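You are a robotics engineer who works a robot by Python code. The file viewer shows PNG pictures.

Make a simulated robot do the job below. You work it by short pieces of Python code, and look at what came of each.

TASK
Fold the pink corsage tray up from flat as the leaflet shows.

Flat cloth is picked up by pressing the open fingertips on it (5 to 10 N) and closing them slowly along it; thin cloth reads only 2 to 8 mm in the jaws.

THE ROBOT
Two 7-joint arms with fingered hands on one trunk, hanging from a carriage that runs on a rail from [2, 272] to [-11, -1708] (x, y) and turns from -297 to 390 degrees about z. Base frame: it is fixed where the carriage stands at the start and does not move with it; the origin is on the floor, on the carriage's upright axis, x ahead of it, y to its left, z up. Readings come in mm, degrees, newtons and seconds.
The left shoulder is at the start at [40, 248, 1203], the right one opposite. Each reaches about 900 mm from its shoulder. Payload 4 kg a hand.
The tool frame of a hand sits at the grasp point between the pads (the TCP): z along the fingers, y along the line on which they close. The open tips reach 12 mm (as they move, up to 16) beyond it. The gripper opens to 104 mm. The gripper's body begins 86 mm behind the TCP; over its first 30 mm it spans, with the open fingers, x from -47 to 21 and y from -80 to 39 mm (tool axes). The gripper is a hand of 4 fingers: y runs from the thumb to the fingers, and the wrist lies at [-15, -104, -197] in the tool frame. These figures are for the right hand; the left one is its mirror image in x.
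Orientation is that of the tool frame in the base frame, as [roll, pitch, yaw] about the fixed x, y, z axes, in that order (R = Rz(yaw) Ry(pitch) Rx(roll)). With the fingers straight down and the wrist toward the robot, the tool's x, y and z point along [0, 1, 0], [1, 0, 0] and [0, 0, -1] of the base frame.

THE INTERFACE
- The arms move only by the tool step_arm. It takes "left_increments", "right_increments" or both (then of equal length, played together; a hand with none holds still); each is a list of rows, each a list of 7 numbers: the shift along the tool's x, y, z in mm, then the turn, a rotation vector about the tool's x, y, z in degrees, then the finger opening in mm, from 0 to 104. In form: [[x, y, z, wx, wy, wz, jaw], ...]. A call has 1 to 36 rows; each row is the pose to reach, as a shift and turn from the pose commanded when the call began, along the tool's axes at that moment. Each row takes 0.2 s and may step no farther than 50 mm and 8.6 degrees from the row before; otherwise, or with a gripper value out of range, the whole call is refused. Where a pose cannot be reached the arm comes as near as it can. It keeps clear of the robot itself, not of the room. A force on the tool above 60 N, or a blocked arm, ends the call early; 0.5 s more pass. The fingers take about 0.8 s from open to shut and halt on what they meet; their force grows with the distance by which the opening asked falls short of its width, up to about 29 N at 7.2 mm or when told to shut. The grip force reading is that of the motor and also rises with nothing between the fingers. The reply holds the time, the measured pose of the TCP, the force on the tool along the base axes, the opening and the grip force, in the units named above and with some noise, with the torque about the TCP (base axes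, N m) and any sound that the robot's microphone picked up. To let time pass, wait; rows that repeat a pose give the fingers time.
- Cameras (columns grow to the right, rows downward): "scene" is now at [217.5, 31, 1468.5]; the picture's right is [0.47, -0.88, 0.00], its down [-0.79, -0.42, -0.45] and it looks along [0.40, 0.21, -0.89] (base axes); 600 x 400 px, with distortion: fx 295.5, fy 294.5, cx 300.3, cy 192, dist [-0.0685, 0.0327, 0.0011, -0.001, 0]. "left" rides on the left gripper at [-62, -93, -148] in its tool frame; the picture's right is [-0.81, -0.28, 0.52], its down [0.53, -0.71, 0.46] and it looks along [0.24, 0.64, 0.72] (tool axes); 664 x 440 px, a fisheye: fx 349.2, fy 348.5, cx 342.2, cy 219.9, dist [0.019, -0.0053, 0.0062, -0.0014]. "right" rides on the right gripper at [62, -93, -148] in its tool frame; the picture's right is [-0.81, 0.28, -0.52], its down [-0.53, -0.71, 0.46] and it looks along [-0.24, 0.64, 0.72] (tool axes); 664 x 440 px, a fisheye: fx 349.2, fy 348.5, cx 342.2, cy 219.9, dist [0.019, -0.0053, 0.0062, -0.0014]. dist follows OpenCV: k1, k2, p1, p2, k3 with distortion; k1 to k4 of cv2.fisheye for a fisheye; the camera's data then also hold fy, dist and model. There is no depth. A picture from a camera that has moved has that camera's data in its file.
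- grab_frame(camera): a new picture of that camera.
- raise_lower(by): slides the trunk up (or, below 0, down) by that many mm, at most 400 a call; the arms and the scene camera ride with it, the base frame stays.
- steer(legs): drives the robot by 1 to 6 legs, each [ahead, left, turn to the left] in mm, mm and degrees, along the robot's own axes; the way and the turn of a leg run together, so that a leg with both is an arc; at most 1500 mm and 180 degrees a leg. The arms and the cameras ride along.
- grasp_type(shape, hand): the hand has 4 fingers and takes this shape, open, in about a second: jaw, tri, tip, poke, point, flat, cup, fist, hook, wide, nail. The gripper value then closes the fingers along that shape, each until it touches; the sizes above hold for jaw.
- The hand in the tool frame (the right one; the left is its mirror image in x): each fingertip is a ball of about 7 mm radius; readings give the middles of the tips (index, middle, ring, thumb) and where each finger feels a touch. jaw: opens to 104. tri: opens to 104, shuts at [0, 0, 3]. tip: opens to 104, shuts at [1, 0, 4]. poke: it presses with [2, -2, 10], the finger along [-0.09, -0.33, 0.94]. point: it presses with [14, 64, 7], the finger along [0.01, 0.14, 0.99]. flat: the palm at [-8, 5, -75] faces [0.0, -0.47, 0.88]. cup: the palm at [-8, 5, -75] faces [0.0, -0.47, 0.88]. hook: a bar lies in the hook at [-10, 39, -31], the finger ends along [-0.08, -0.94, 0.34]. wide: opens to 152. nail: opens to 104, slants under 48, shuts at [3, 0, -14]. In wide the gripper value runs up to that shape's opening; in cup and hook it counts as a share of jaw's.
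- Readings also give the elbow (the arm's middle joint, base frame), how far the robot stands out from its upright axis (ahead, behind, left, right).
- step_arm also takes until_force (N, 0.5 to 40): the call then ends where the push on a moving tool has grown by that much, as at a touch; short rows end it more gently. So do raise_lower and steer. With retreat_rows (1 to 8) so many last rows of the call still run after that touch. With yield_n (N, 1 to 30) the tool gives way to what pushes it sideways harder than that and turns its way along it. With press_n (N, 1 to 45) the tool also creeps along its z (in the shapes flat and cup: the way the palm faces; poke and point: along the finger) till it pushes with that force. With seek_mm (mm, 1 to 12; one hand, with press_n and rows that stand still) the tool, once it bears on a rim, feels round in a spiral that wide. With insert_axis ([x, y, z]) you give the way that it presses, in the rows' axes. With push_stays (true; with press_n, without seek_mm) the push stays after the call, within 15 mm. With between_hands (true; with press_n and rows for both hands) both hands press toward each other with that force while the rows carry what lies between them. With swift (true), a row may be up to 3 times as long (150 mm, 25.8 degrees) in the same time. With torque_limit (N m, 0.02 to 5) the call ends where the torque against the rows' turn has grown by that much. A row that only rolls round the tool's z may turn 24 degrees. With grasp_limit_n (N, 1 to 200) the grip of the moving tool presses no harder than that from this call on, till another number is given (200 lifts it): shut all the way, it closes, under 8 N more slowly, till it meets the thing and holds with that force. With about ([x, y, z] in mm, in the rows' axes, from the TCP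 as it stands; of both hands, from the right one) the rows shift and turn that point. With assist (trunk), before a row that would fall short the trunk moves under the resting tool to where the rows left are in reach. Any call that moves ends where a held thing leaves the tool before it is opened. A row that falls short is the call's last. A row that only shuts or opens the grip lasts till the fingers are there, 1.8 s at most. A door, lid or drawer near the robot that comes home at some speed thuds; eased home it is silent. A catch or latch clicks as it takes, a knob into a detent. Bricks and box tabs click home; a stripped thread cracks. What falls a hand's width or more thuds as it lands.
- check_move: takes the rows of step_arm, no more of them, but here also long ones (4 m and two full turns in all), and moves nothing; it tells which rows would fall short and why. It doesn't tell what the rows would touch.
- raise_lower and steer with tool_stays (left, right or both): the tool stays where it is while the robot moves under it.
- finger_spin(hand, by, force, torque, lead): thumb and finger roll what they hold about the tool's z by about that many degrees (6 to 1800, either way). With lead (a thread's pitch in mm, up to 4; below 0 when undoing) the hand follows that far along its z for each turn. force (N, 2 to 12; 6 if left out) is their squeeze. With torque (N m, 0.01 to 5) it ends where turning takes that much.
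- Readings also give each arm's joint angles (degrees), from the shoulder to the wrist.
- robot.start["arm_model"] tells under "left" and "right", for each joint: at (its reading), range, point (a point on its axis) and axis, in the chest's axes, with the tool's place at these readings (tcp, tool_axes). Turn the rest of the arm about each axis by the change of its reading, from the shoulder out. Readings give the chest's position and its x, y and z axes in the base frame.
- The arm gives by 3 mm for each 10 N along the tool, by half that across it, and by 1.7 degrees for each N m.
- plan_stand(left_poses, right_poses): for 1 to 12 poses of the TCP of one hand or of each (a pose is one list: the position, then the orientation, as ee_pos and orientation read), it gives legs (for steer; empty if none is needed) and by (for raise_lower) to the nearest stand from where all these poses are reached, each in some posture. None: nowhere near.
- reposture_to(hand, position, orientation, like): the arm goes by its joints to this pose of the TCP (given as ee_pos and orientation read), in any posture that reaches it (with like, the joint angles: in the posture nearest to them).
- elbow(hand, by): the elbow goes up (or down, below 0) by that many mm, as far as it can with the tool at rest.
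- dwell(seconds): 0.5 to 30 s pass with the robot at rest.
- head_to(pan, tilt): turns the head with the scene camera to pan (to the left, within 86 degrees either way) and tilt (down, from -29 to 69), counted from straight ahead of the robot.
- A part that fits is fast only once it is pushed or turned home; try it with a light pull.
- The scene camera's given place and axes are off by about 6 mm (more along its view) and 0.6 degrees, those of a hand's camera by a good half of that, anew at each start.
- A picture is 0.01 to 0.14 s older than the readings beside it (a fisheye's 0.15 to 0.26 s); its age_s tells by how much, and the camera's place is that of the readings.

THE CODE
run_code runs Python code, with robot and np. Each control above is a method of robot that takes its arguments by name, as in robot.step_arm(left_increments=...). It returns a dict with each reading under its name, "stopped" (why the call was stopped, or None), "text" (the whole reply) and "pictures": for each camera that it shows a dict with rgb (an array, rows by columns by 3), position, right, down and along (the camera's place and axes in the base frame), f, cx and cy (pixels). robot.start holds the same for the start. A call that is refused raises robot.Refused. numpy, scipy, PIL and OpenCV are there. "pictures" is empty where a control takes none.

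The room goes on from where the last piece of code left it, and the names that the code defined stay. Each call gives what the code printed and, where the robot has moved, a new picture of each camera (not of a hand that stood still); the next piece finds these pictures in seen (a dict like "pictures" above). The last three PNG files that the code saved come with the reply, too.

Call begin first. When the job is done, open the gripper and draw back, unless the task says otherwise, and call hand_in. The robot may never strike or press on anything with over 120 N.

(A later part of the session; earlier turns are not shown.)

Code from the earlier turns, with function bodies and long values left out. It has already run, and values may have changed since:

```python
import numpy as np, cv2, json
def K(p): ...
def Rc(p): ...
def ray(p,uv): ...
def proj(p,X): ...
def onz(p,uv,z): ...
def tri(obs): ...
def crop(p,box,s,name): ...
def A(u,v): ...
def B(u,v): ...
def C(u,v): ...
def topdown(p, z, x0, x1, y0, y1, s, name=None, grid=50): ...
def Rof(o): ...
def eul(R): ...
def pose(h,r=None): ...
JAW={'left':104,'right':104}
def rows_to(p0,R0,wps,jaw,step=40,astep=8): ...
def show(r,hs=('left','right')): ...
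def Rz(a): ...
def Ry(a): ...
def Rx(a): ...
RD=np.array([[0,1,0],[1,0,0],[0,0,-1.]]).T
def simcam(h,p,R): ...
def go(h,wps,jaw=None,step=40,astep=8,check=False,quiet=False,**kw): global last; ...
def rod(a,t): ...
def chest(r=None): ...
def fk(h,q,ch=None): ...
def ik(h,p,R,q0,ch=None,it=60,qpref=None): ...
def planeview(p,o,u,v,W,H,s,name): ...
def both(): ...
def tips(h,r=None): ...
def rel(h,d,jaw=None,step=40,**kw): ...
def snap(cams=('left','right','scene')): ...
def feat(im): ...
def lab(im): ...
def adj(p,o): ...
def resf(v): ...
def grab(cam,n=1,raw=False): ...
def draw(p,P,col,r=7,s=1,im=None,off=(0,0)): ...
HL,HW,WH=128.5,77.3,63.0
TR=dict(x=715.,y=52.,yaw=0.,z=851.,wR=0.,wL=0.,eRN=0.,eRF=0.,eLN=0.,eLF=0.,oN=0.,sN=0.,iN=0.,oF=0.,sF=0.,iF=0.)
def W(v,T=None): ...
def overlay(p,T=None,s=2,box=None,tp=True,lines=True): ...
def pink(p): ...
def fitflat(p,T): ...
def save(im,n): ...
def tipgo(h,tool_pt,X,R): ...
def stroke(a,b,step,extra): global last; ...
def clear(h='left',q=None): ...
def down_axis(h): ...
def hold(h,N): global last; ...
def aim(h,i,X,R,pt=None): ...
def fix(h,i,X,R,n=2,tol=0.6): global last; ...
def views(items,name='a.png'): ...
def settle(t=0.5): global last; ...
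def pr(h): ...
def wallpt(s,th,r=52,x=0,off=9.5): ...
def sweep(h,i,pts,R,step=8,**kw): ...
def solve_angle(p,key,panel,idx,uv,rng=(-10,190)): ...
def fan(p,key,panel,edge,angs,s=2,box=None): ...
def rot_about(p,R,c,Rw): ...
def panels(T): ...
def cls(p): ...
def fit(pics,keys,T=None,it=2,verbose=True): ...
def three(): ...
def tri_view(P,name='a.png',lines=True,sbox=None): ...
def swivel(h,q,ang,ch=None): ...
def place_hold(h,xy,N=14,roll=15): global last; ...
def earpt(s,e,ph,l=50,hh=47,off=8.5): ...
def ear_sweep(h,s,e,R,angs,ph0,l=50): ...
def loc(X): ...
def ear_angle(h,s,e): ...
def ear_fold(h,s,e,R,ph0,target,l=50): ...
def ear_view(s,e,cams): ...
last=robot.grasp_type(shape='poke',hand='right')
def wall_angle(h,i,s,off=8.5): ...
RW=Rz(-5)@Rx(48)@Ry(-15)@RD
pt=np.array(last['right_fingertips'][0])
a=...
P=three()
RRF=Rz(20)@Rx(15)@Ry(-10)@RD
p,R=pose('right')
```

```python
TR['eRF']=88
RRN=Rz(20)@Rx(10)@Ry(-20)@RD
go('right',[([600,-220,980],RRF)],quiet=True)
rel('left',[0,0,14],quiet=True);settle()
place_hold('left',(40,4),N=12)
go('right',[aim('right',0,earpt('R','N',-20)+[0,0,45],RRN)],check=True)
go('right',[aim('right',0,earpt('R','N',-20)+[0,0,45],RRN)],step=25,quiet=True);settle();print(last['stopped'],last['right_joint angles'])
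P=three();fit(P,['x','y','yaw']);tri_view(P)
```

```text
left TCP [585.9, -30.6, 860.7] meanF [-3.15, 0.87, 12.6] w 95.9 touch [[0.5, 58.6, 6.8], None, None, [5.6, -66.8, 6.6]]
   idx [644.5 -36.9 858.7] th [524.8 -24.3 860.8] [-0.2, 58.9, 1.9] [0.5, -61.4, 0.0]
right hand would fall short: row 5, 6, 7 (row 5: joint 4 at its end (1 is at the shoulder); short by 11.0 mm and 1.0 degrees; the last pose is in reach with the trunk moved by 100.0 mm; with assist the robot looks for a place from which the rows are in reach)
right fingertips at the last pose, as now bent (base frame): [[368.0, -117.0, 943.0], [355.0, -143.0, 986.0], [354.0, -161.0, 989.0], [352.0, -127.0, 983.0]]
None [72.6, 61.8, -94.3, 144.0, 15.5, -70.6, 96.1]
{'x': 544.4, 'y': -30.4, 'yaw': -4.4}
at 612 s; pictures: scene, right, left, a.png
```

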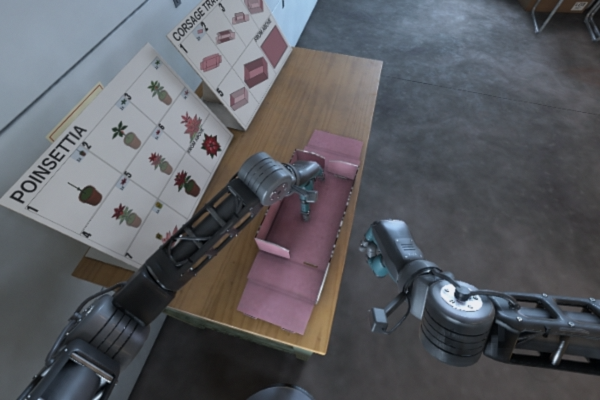

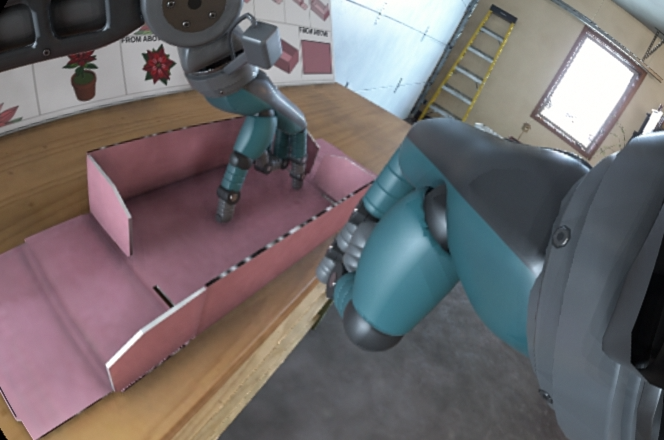

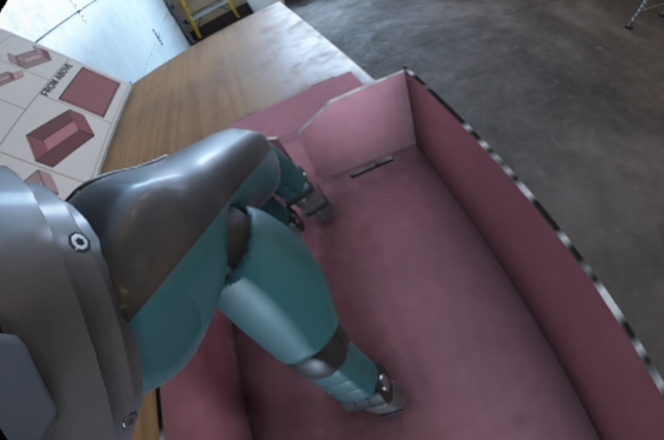

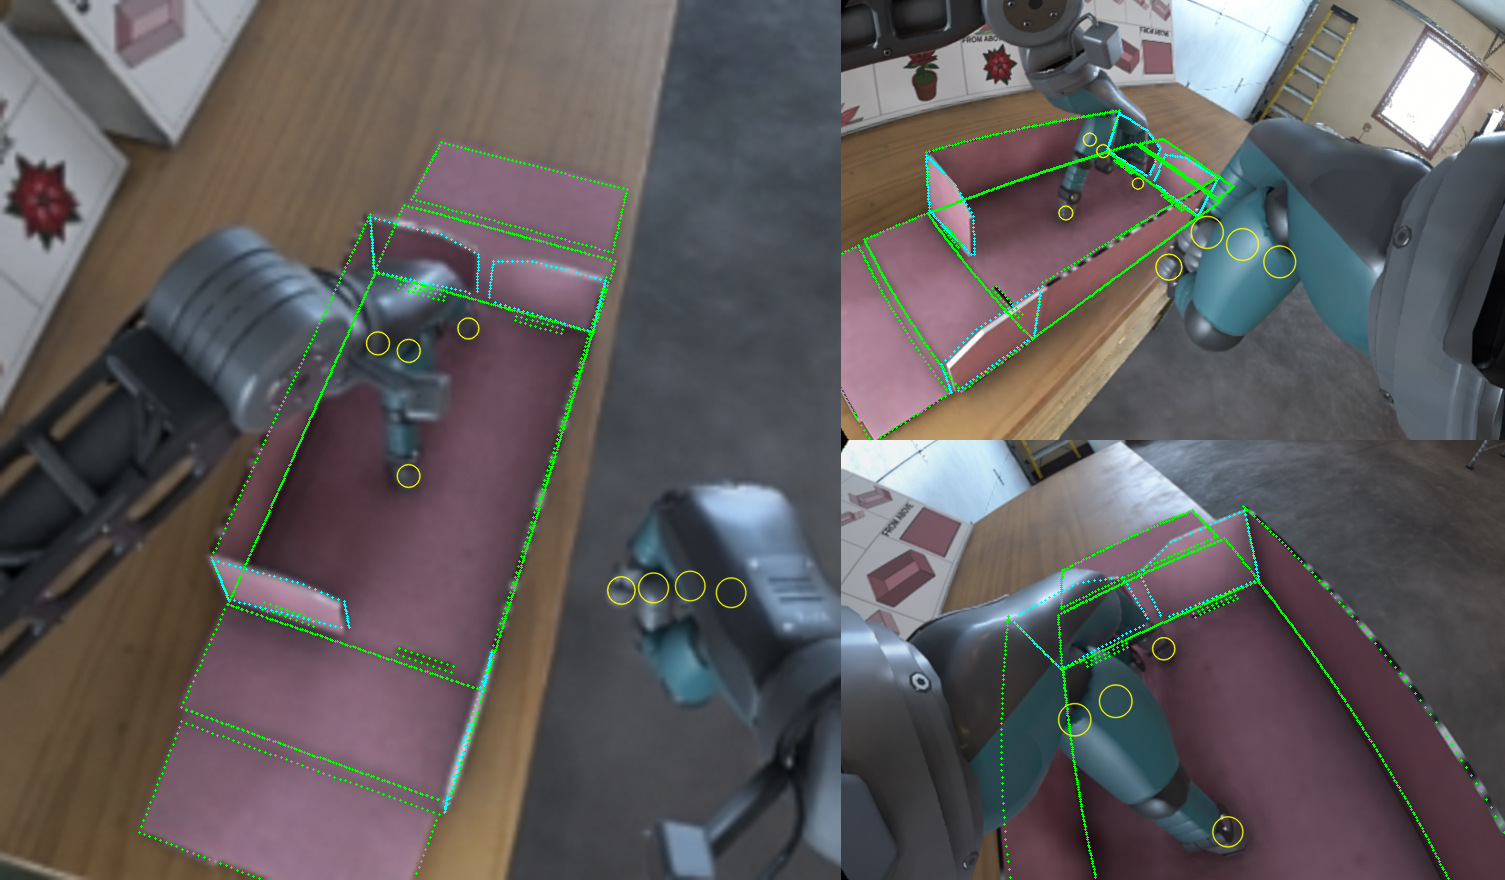

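```python
TR['yaw']=-4.9
RRN=Rz(0)@Rx(8)@Ry(-17)@RD
go('right',[aim('right',0,earpt('R','N',-20)+[0,0,45],RRN)],step=25,quiet=True);settle();print(last['right_joint angles'],loc(tips('right')[0]))
ear_fold('right','R','N',RRN,-20,123)
TR['eRN']=90
ear_view('R','N',('scene','right'))
```

```text
[72.4, 60.7, -94.1, 143.8, 15.3, -72.0, 96.8] [ -88.6 -127.1  102.4]
123.4 [-0.21, 0.71, 0.64] [-105.6  -31.2   45.5]
at 634 s; pictures: scene, right, left, a.png
```

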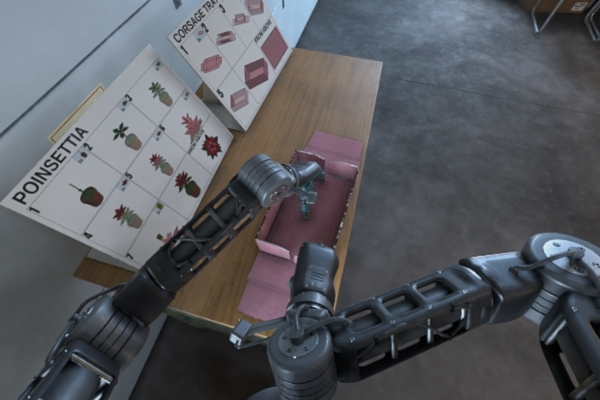

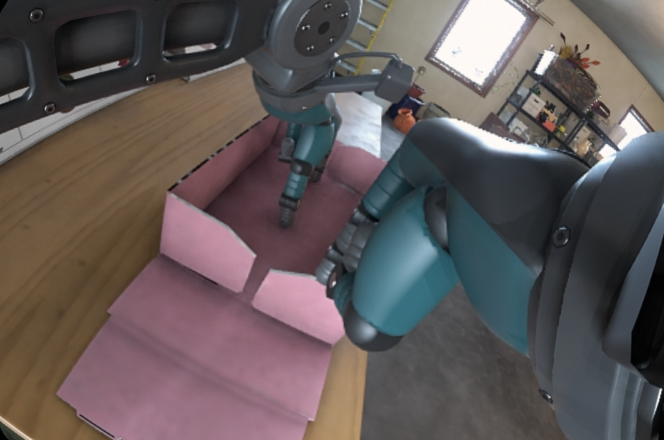

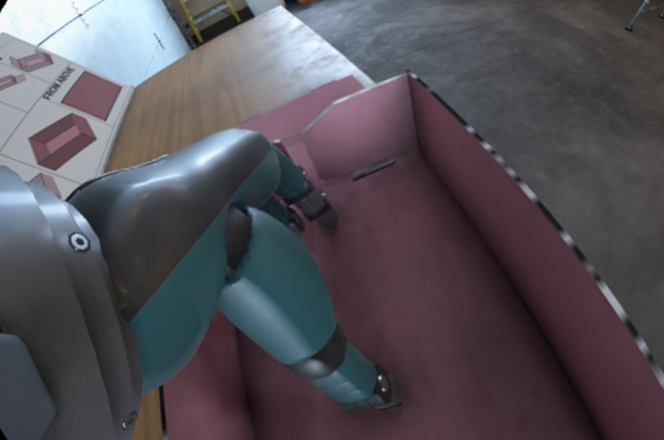

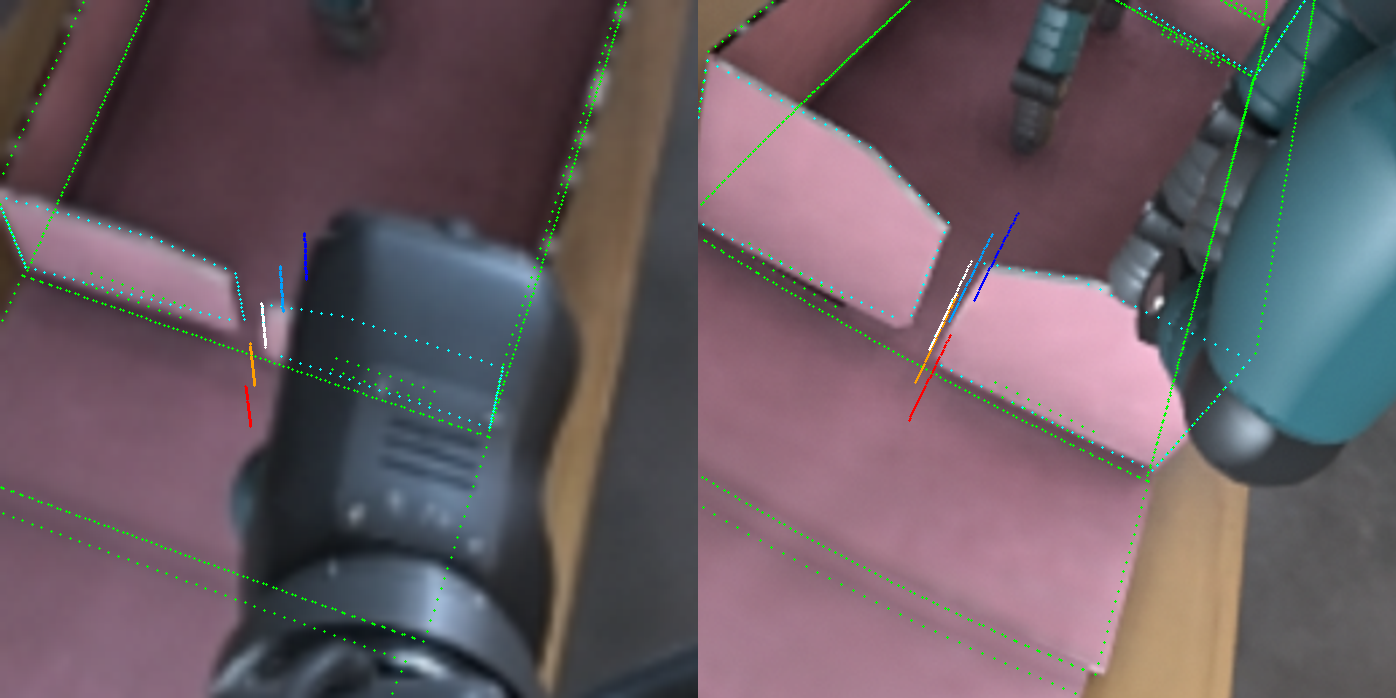

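```python
TR['eRN']=89;TR['eLN']=93
p,R=pose('right')
go('right',[(p+[40,-30,30],R),([560,-260,960],Rz(10)@Rx(20)@RD)],step=25,quiet=True);settle();show(last,('right',))
rel('left',[0,0,12],quiet=True);settle()
RL0=Rx(-15)@Ry(-0.3)@RD
go('left',[([546,-60,872],RL0)],step=10,quiet=True);settle();pr('left')
go('left',[([546,-144,871],RL0)],step=4,until_force=3);settle();pr('left')
go('left',[([546,-110,875],RL0)],step=10,quiet=True);settle()
P=three();TR.update(y=-77,yaw=0);fit(P,['x','y','yaw']);tri_view(P)
```

```text
right [560.0, -259.1, 956.2] [-179.8, -20.2, 100.1] F [-0.1, 0.7, 0.2] w 0.0 g 0.0 el [282.8, -652.3, 1174.1]
  > left_touch: [[4.3, 55.8, 8.6], -, -, [4.5, -63.0, 8.7]]
left TCP [547.3, -59.2, 870.9] meanF [0.03, 0.02, 0.5] w 102.0 touch None
   idx [604.8 -59.4 867.7] th [488.2 -60.5 868.4] [0.5, 57.5, 3.6] [-0.5, -59.1, 2.3]
left [544.1, -143.7, 870.4] [179.5, 15.0, 90.1] F [-0.4, 0.7, 0.8] w 100.1 g 0.0 el [189.8, 155.1, 968.9]
  > left joints allow a turn about the tool's z of: [130.0, -60.0]
left TCP [543.7, -143.7, 870.2] meanF [0.12, 0.54, -0.28] w 100.1 touch None
   idx [ 601.2 -143.9  867. ] th [ 484.  -144.7  869.1] [0.5, 57.5, 3.6] [-0.6, -59.7, 0.9]
{'x': 537.6, 'y': -77.2, 'yaw': 0.7}
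at 650 s; pictures: scene, right, left, a.png
```

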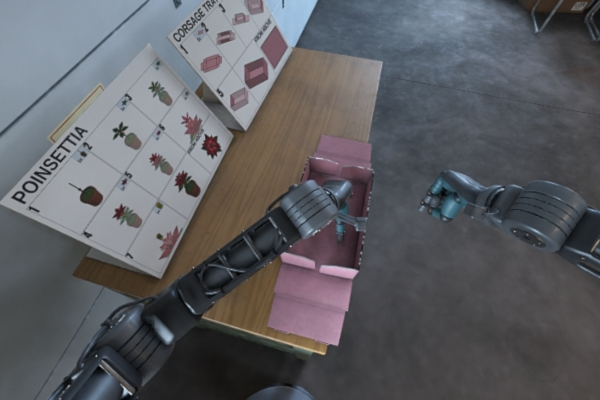

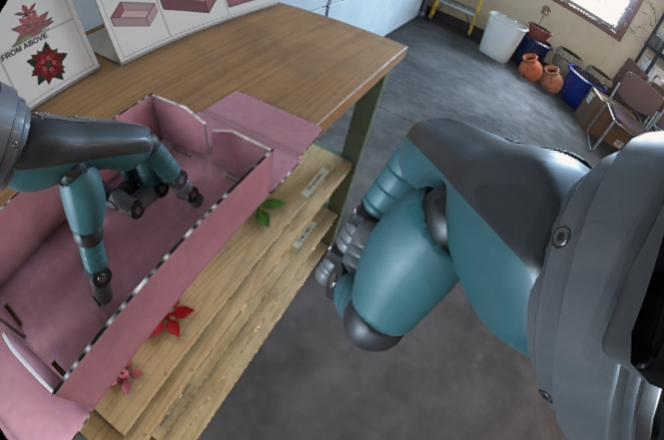

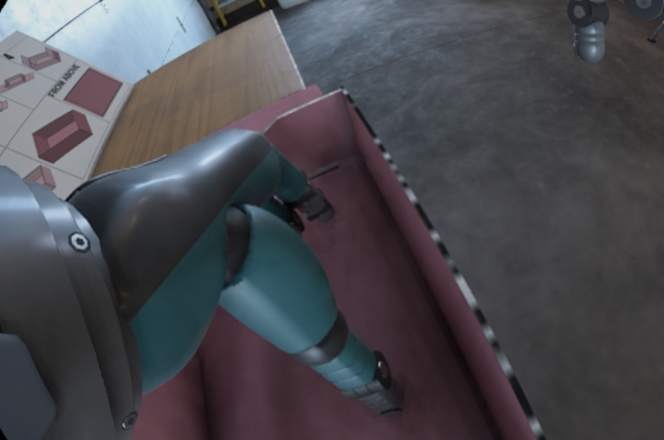

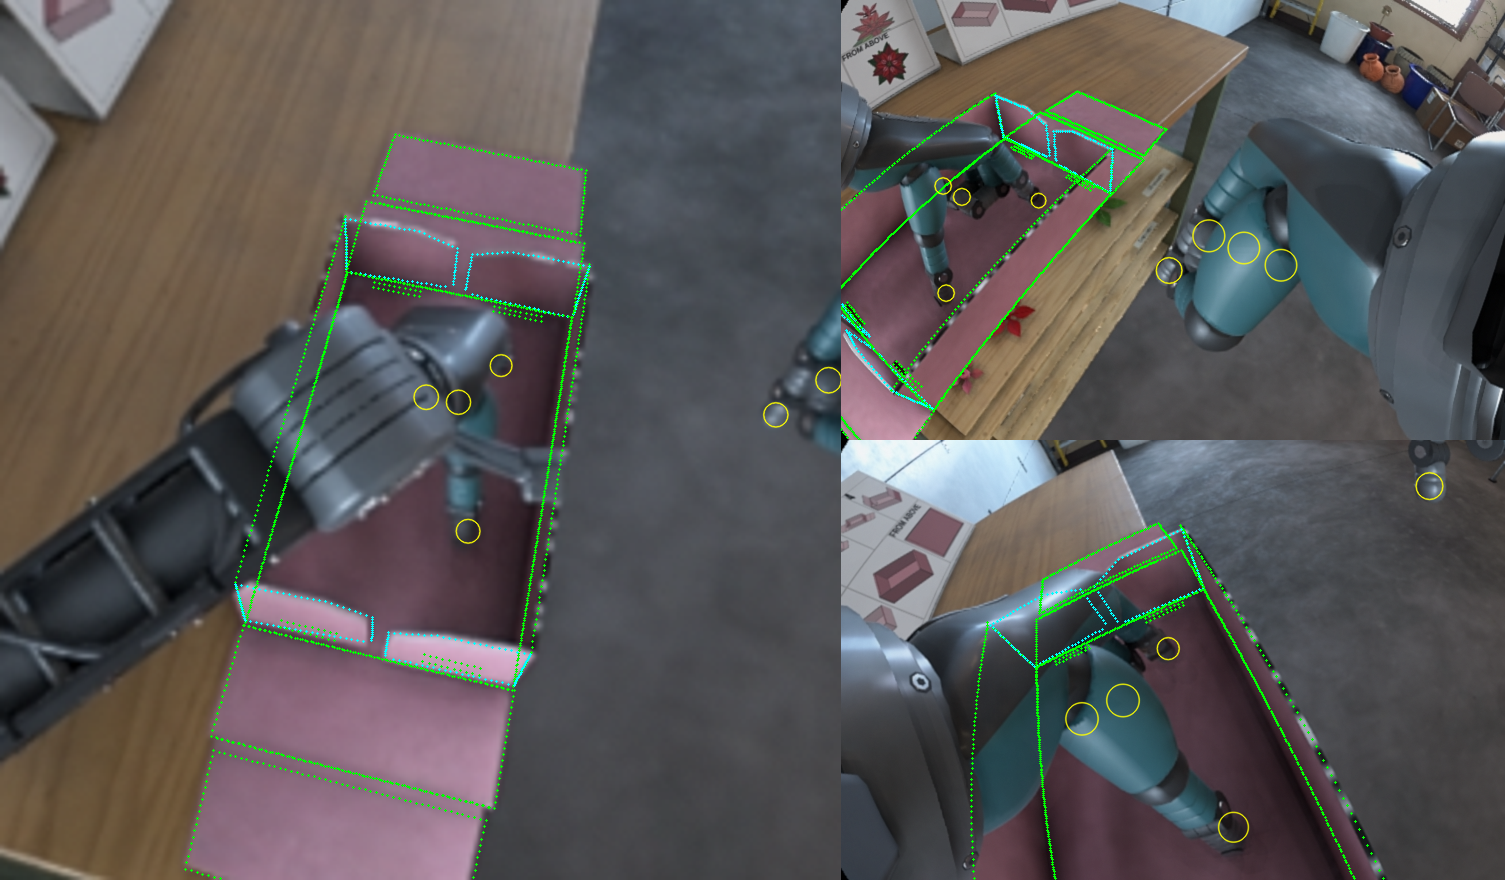

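```python
go('left',[(W([-5,-8,30]),RL0)],step=10,quiet=True)
last=robot.elbow(hand='left',by=110);settle();print(clear(),last['left_elbow'])
place_hold('left',(-5,-8),N=14)
def endpt(e,th,r=52,y=0,off=8.5):
    sx=-1 if e=='N' else 1;a=np.radians(th)
    return W([sx*(HL+r*np.cos(a)+off*np.sin(a)),y,r*np.sin(a)-off*np.cos(a)])
def end_angle(h,i,e,off=8.5):
    sx=-1 if e=='N' else 1;d=loc(tips(h)[i]);a,b=sx*d[0]-HL,d[2]
    return np.degrees(np.arctan2(b,a)+np.arcsin(off/np.hypot(a,b)))
RS=Rx(80)@Ry(-18)@RD
PT=np.array([1.6,1.5,3.3])
X=endpt('F',-6,y=-105)
go('right',[aim('right',0,X+[-30,-40,70],RS,PT),aim('right',0,X,RS,PT)],check=True)
```

```text
128 [216.1, 266.5, 1076.0]
left TCP [534.5, -84.9, 859.2] meanF [1.86, 0.09, 13.73] w 92.6 touch [[3.6, 62.6, 7.0], None, None, [1.0, -63.7, 5.4]]
   idx [591.9 -85.6 858.3] th [470.6 -85.5 859.7] [-0.9, 57.3, 2.5] [-0.2, -63.9, -1.9]
every row is in reach
right fingertips at the last pose, as now bent (base frame): [[714.0, -179.0, 839.0], [696.0, -227.0, 835.0], [690.0, -236.0, 820.0], [699.0, -219.0, 849.0]]
at 660 s; pictures: scene, left
```

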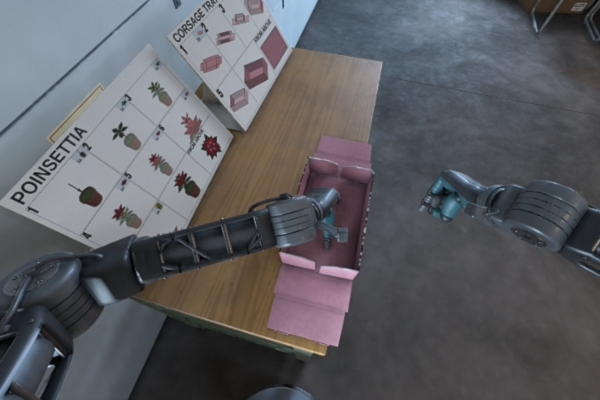

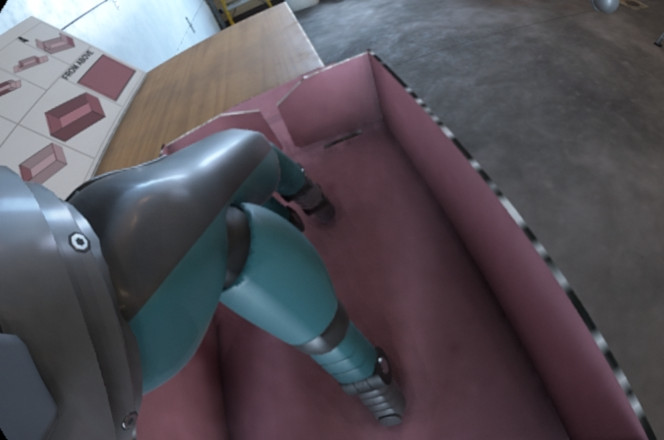

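```python
RS=Rx(80)@Ry(-5)@RD
X=endpt('F',-6,y=-100)
go('right',[aim('right',0,X+[-30,-40,70],RS,PT),aim('right',0,X+[0,-15,0],RS,PT)],step=25,quiet=True);settle()
go('right',[aim('right',0,X,RS,PT)],step=4,until_force=2,quiet=True);settle();pr('right');print(last['right_joint angles'])
P=three();fit(P,['x','y','yaw']);tri_view(P)
```

```text
right TCP [716.1, -178.9, 835.4] meanF [0.42, 0.05, 0.01] w 0.0 touch None
   idx [ 715.4 -175.8  837.7] th [ 709.  -217.7  848.6] [2.8, -0.9, 2.6] [6.3, -3.5, -41.0]
[58.1, 43.2, -98.0, 63.8, 65.5, 30.0, 95.3]
{'x': 536.8, 'y': -78.2, 'yaw': 0.3}
at 670 s; pictures: scene, right, left, a.png
```

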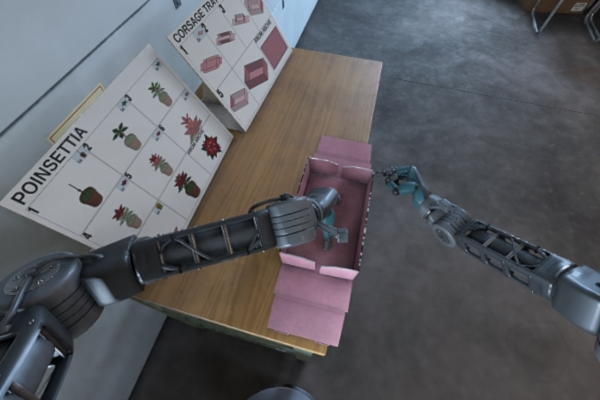

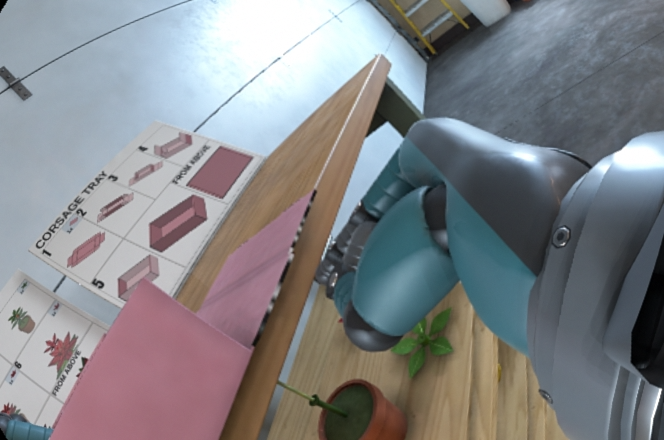

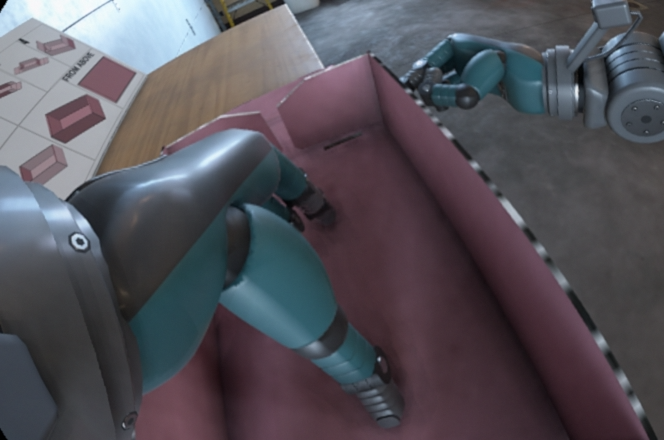

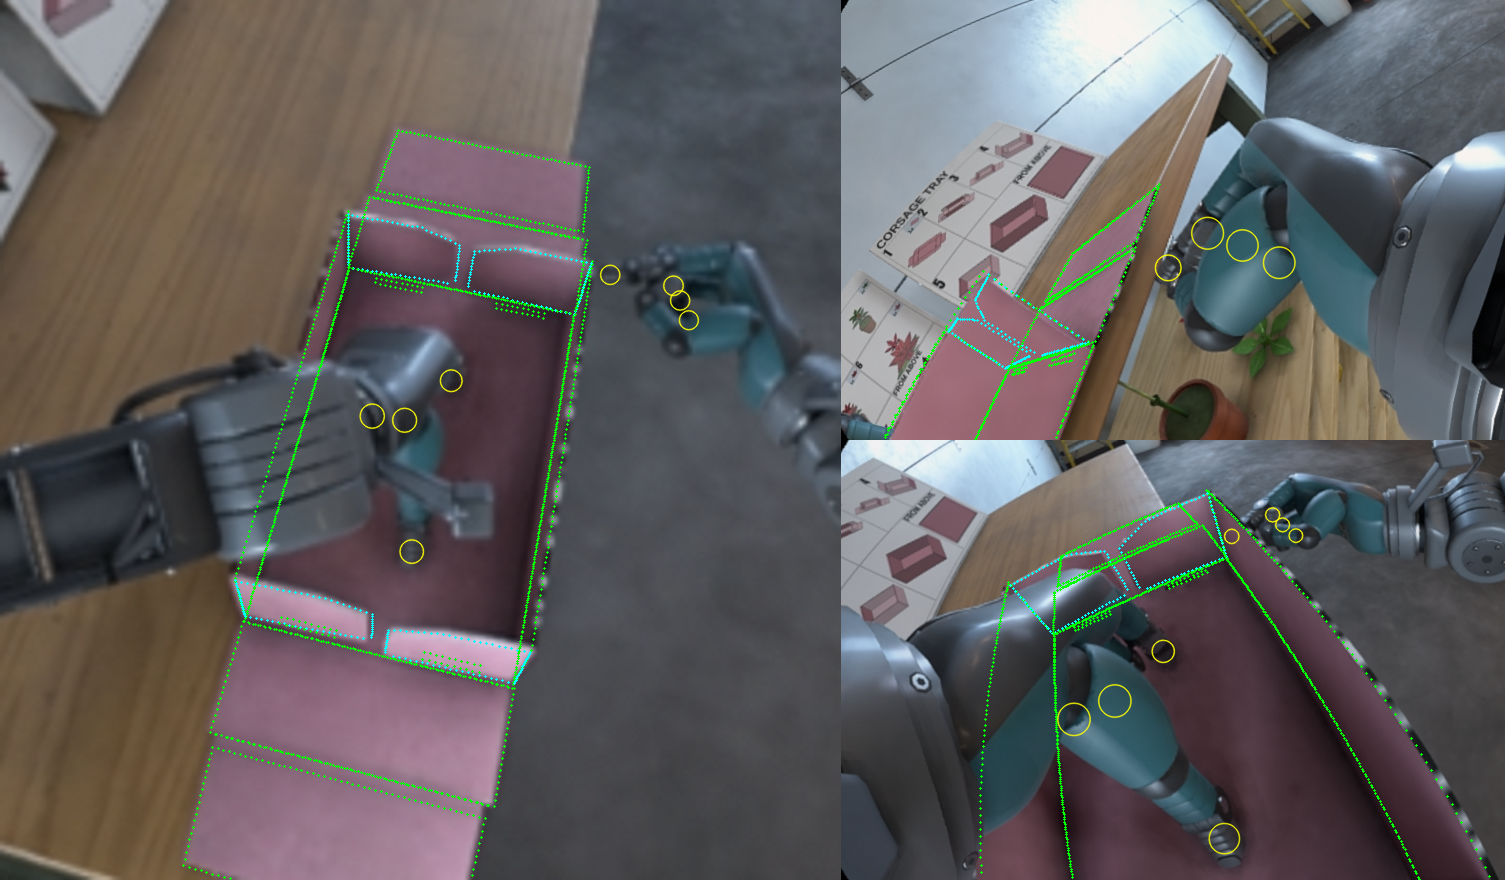

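```python
go('right',[aim('right',0,endpt('F',-8,y=-67),RS,PT)],step=3,until_force=2,quiet=True);settle();print(last['stopped']);pr('right')
def end_sweep(e,R,angs,th0,y=-66):
    for th in angs:
        go('right',[aim('right',0,endpt(e,a,y=y),R,PT) for a in np.linspace(th0,th,5)[1:]],step=6,quiet=True);th0=th
        if last['stopped']: print(last['stopped']);break
        settle(0.6);print(th,round(end_angle('right',0,e),1),last['right_mean force'],loc(tips('right')[0]),last.get('right_touch'))
end_sweep('F',RS,(15,40,60),-8)
P=three();TR['oF']=end_angle('right',0,'F');tri_view(P)
```

```text
None
right TCP [714.7, -147.7, 834.6] meanF [-0.03, -0.04, 0.56] w 0.0 touch None
   idx [ 714.  -144.6  836.9] th [ 707.6 -186.5  847.8] [2.8, -0.9, 2.6] [6.3, -3.5, -41.0]
15 14.8 [0.64, 0.01, -2.33] [178.8 -67.6   4.5] [[8.8, 0.5, -5.8], None, None, None]
40 41.3 [0.45, -0.69, -2.78] [172.4 -65.6  27.3] [[6.9, -0.1, -7.5], None, None, None]
60 61.1 [1.44, 0.67, -2.35] [161.5 -65.5  42.3] [[5.1, -4.0, -3.2], None, None, None]
at 683 s; pictures: scene, right, a.png
```

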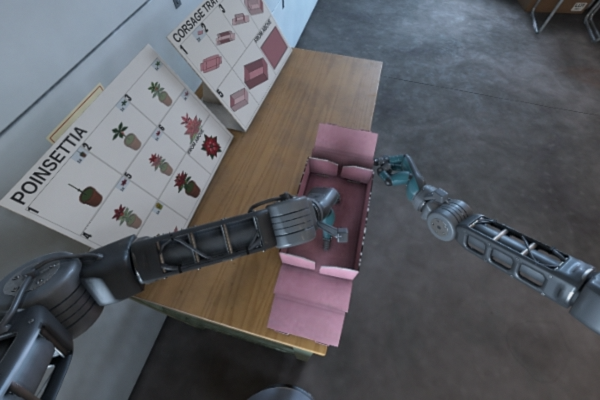

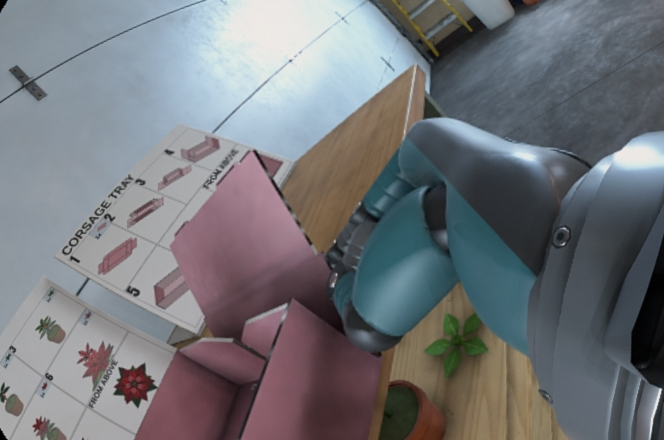

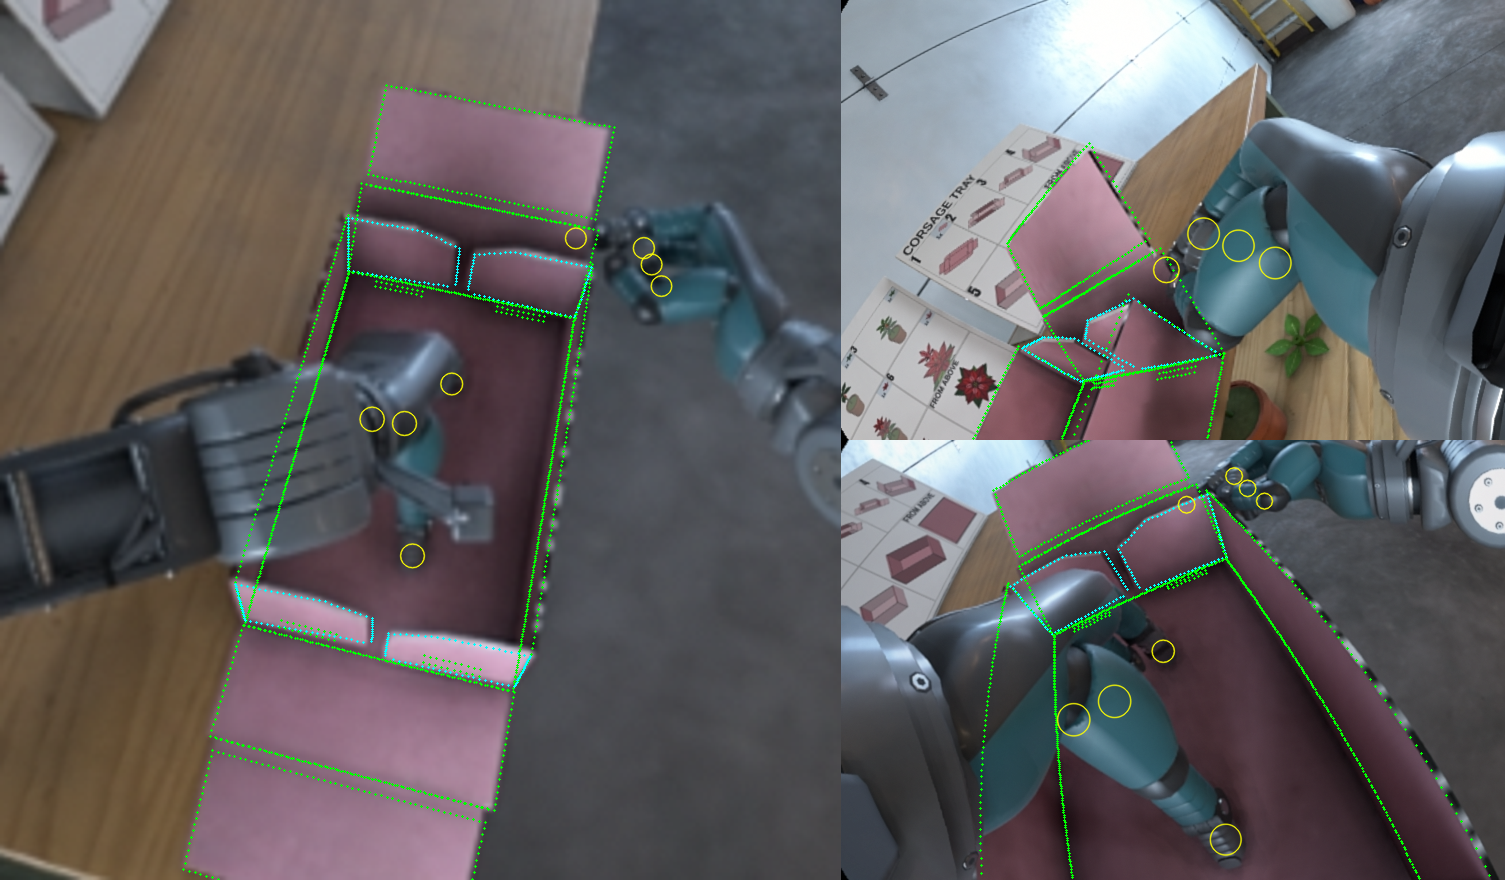

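```python
end_sweep('F',RS,(75,84,90,94),60)
P=three();TR['oF']=90;tri_view(P)
```

```text
75 72.7 [2.04, 0.19, -0.44] [152.4 -66.3  47.9] [[3.6, -1.8, -1.5], None, None, None]
84 83.4 [1.78, -0.1, -1.48] [143.  -65.6  51.4] [[3.3, -2.6, 1.2], None, None, None]
90 89.6 [1.19, 0.37, -0.03] [137.4 -66.3  54.4] [[1.7, -3.1, 2.8], None, None, None]
94 92.0 [2.49, 0.26, 0.56] [135.2 -67.4  52.5] [[2.2, -0.6, 3.7], None, None, None]
at 694 s; pictures: scene, right, left, a.png
```

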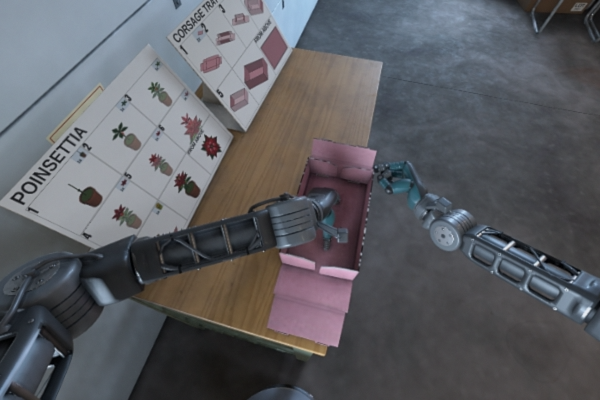

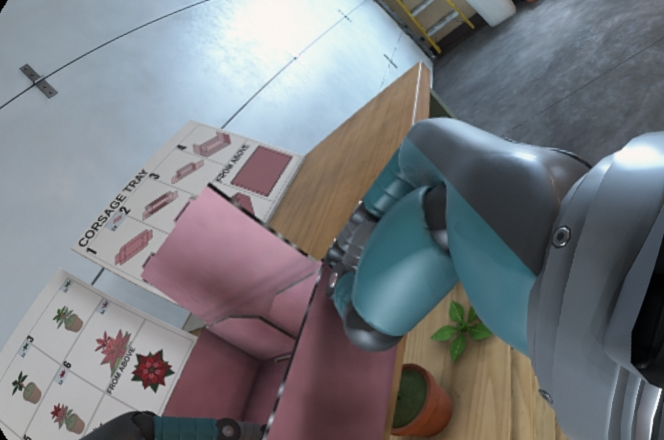

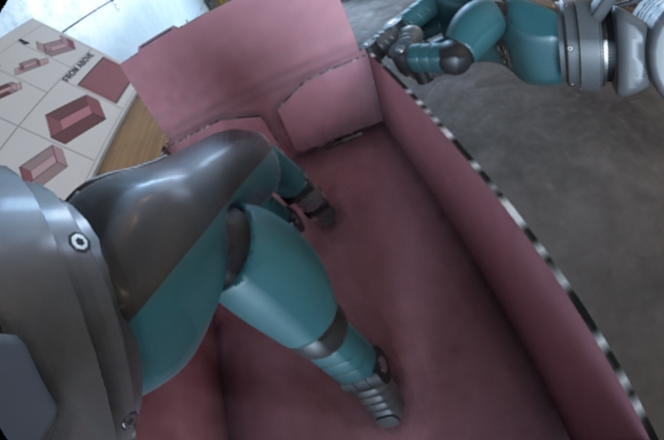

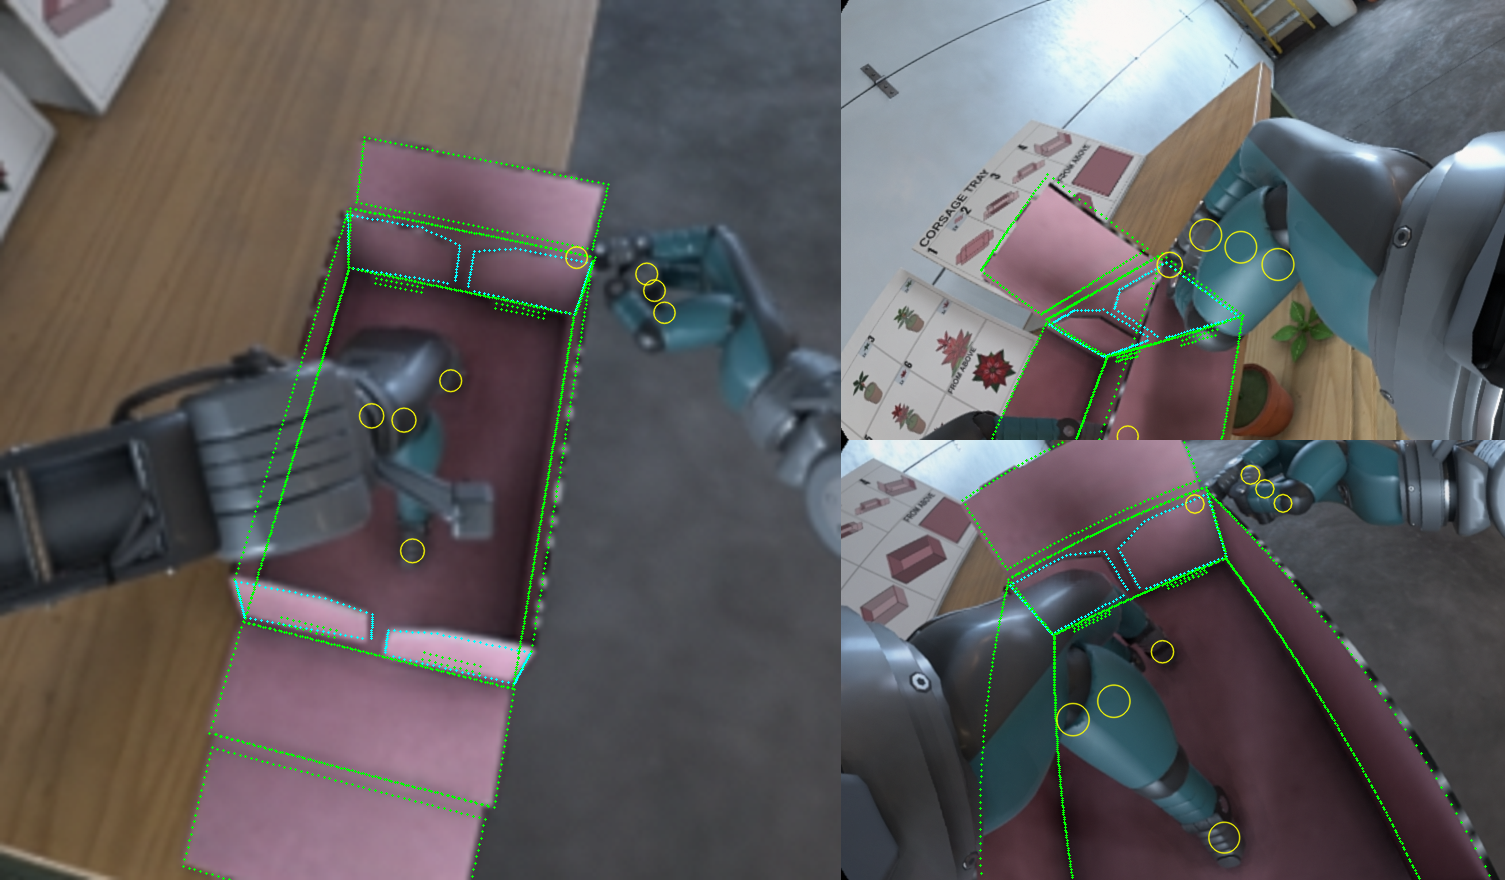

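```python
settle(3);print(last['right_mean force'])
end_sweep('F',RS,(80,68,55,45),92)
rel('right',[0,-40,0],step=10,quiet=True);settle(1)
P=three();TR['oF']=62;fit(P,['oF','iF']);tri_view(P)
```

```text
[3.23, 0.37, 0.34]
80 76.2 [0.15, 0.17, -0.16] [149.4 -66.6  49.5] [[2.6, -1.8, 0.5], None, None, None]
68 72.9 [0.91, 0.52, 0.37] [151.2 -63.7  44.7] [[3.9, -5.7, 0.3], None, None, None]
55 54.9 [-0.28, -0.02, -0.03] [167.3 -66.9  40.3] None
45 46.8 [-0.02, 0.25, -0.18] [170.4 -66.7  32.1] None
{'oF': 70.7, 'iF': -7.1}
at 709 s; pictures: scene, right, left, a.png
```

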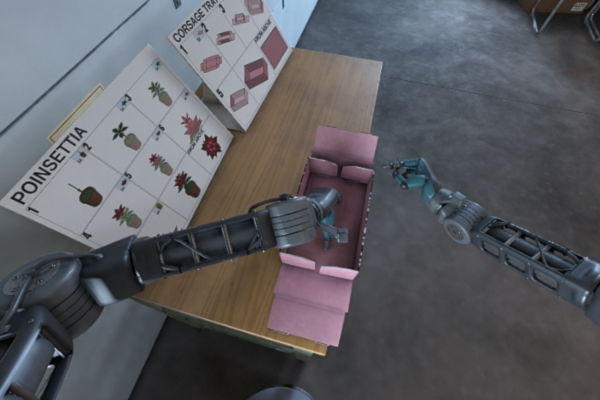

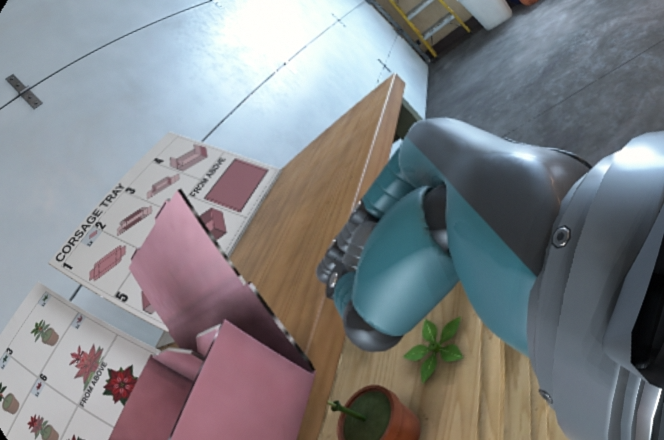

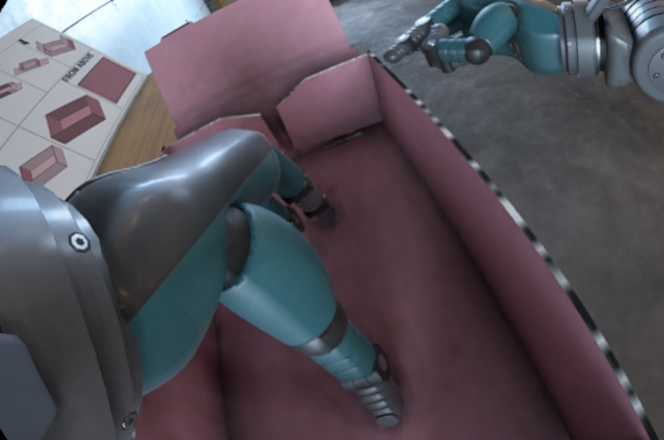

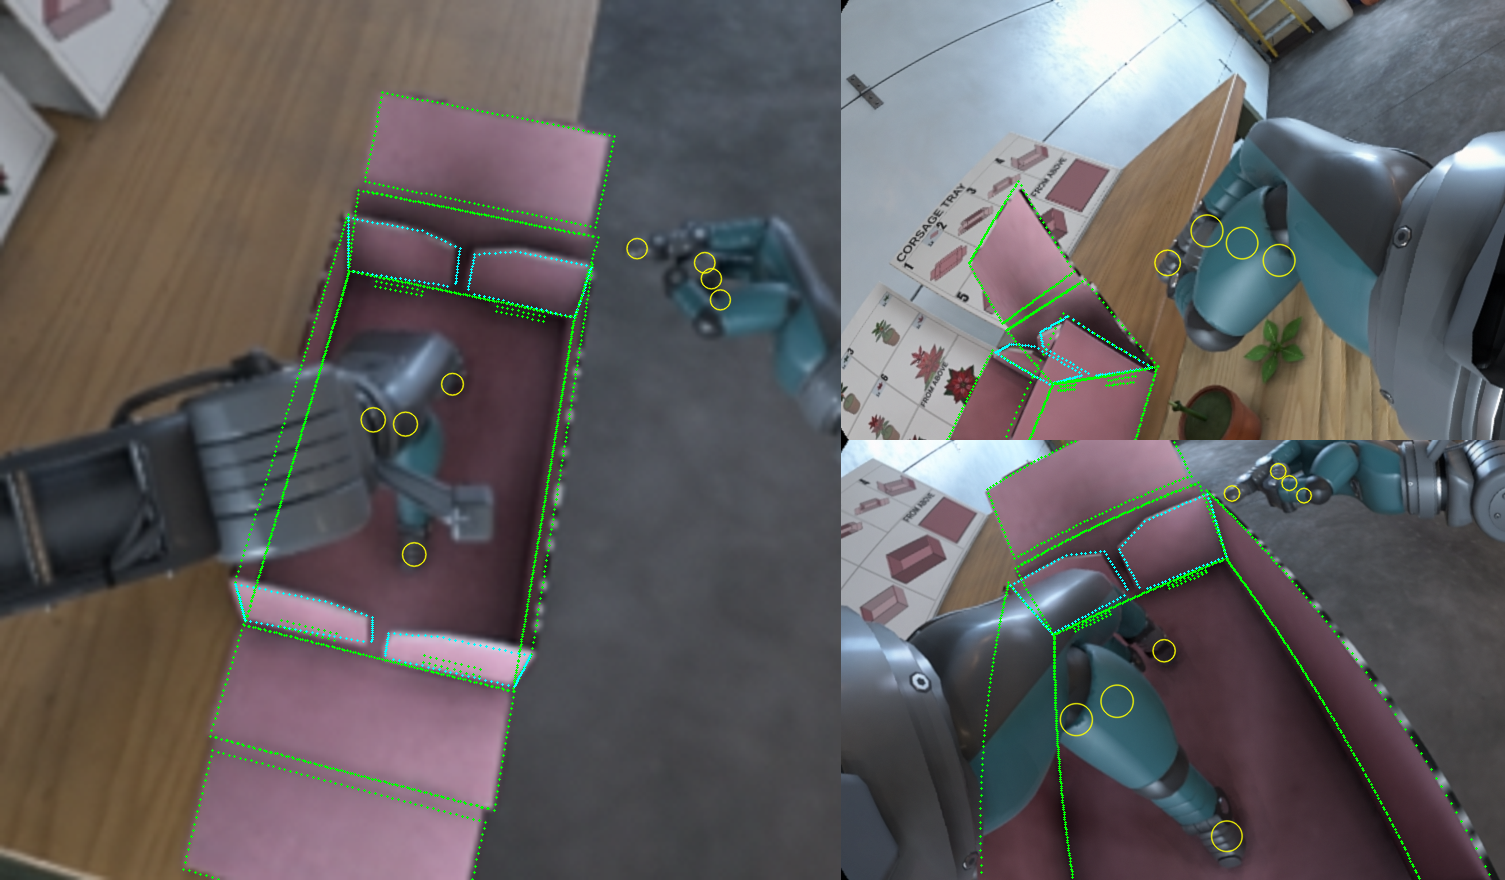

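```python
TR.update(oF=68,iF=0)
rel('left',[0,0,14],quiet=True);settle()
place_hold('left',(38,-8),N=17);print(last['left_elbow'],fk('left',last['left_joint angles'])[2][5])
RSN=Rx(80)@Ry(-14)@RD
X=endpt('N',-8,y=-100)
p,R=pose('right')
go('right',[(p+[0,-40,0],R),aim('right',0,X+[0,-45,20],RSN,PT),aim('right',0,X+[0,-15,0],RSN,PT)],check=True)
go('right',[(p+[0,-40,0],R),aim('right',0,X+[0,-45,20],RSN,PT),aim('right',0,X+[0,-15,0],RSN,PT)],step=30,quiet=True);settle()
go('right',[aim('right',0,X,RSN,PT)],step=4,until_force=2,quiet=True);settle();pr('right');print(last['right_joint angles'])
P=three();fit(P,['x','y','yaw']);tri_view(P)
```

```text
left TCP [576.0, -86.2, 859.7] meanF [-4.41, 1.61, 17.98] w 102.3 touch [[1.5, 58.3, 6.4], None, None, [4.4, -65.1, 5.2]]
   idx [634.1 -86.3 856.6] th [515.4 -86.6 858.9] [0.6, 58.1, 3.2] [-0.1, -60.6, 0.7]
[236.6, 242.0, 1069.5] [ 471.2  -19.9 1046.8]
every row is in reach
right fingertips at the last pose, as now bent (base frame): [[359.0, -195.0, 838.0], [342.0, -244.0, 834.0], [336.0, -253.0, 819.0], [344.0, -236.0, 848.0]]
right TCP [357.7, -183.6, 833.0] meanF [0.11, -0.2, 0.05] w 0.0 touch None
   idx [ 359.7 -180.4  835.8] th [ 344.4 -220.9  845.9] [3.3, 1.3, 3.1] [6.3, -3.5, -41.0]
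[22.9, 64.1, -96.1, 123.1, 98.9, 59.7, 23.9]
{'x': 531.0, 'y': -78.1, 'yaw': 0.7}
at 726 s; pictures: scene, right, left, a.png
```

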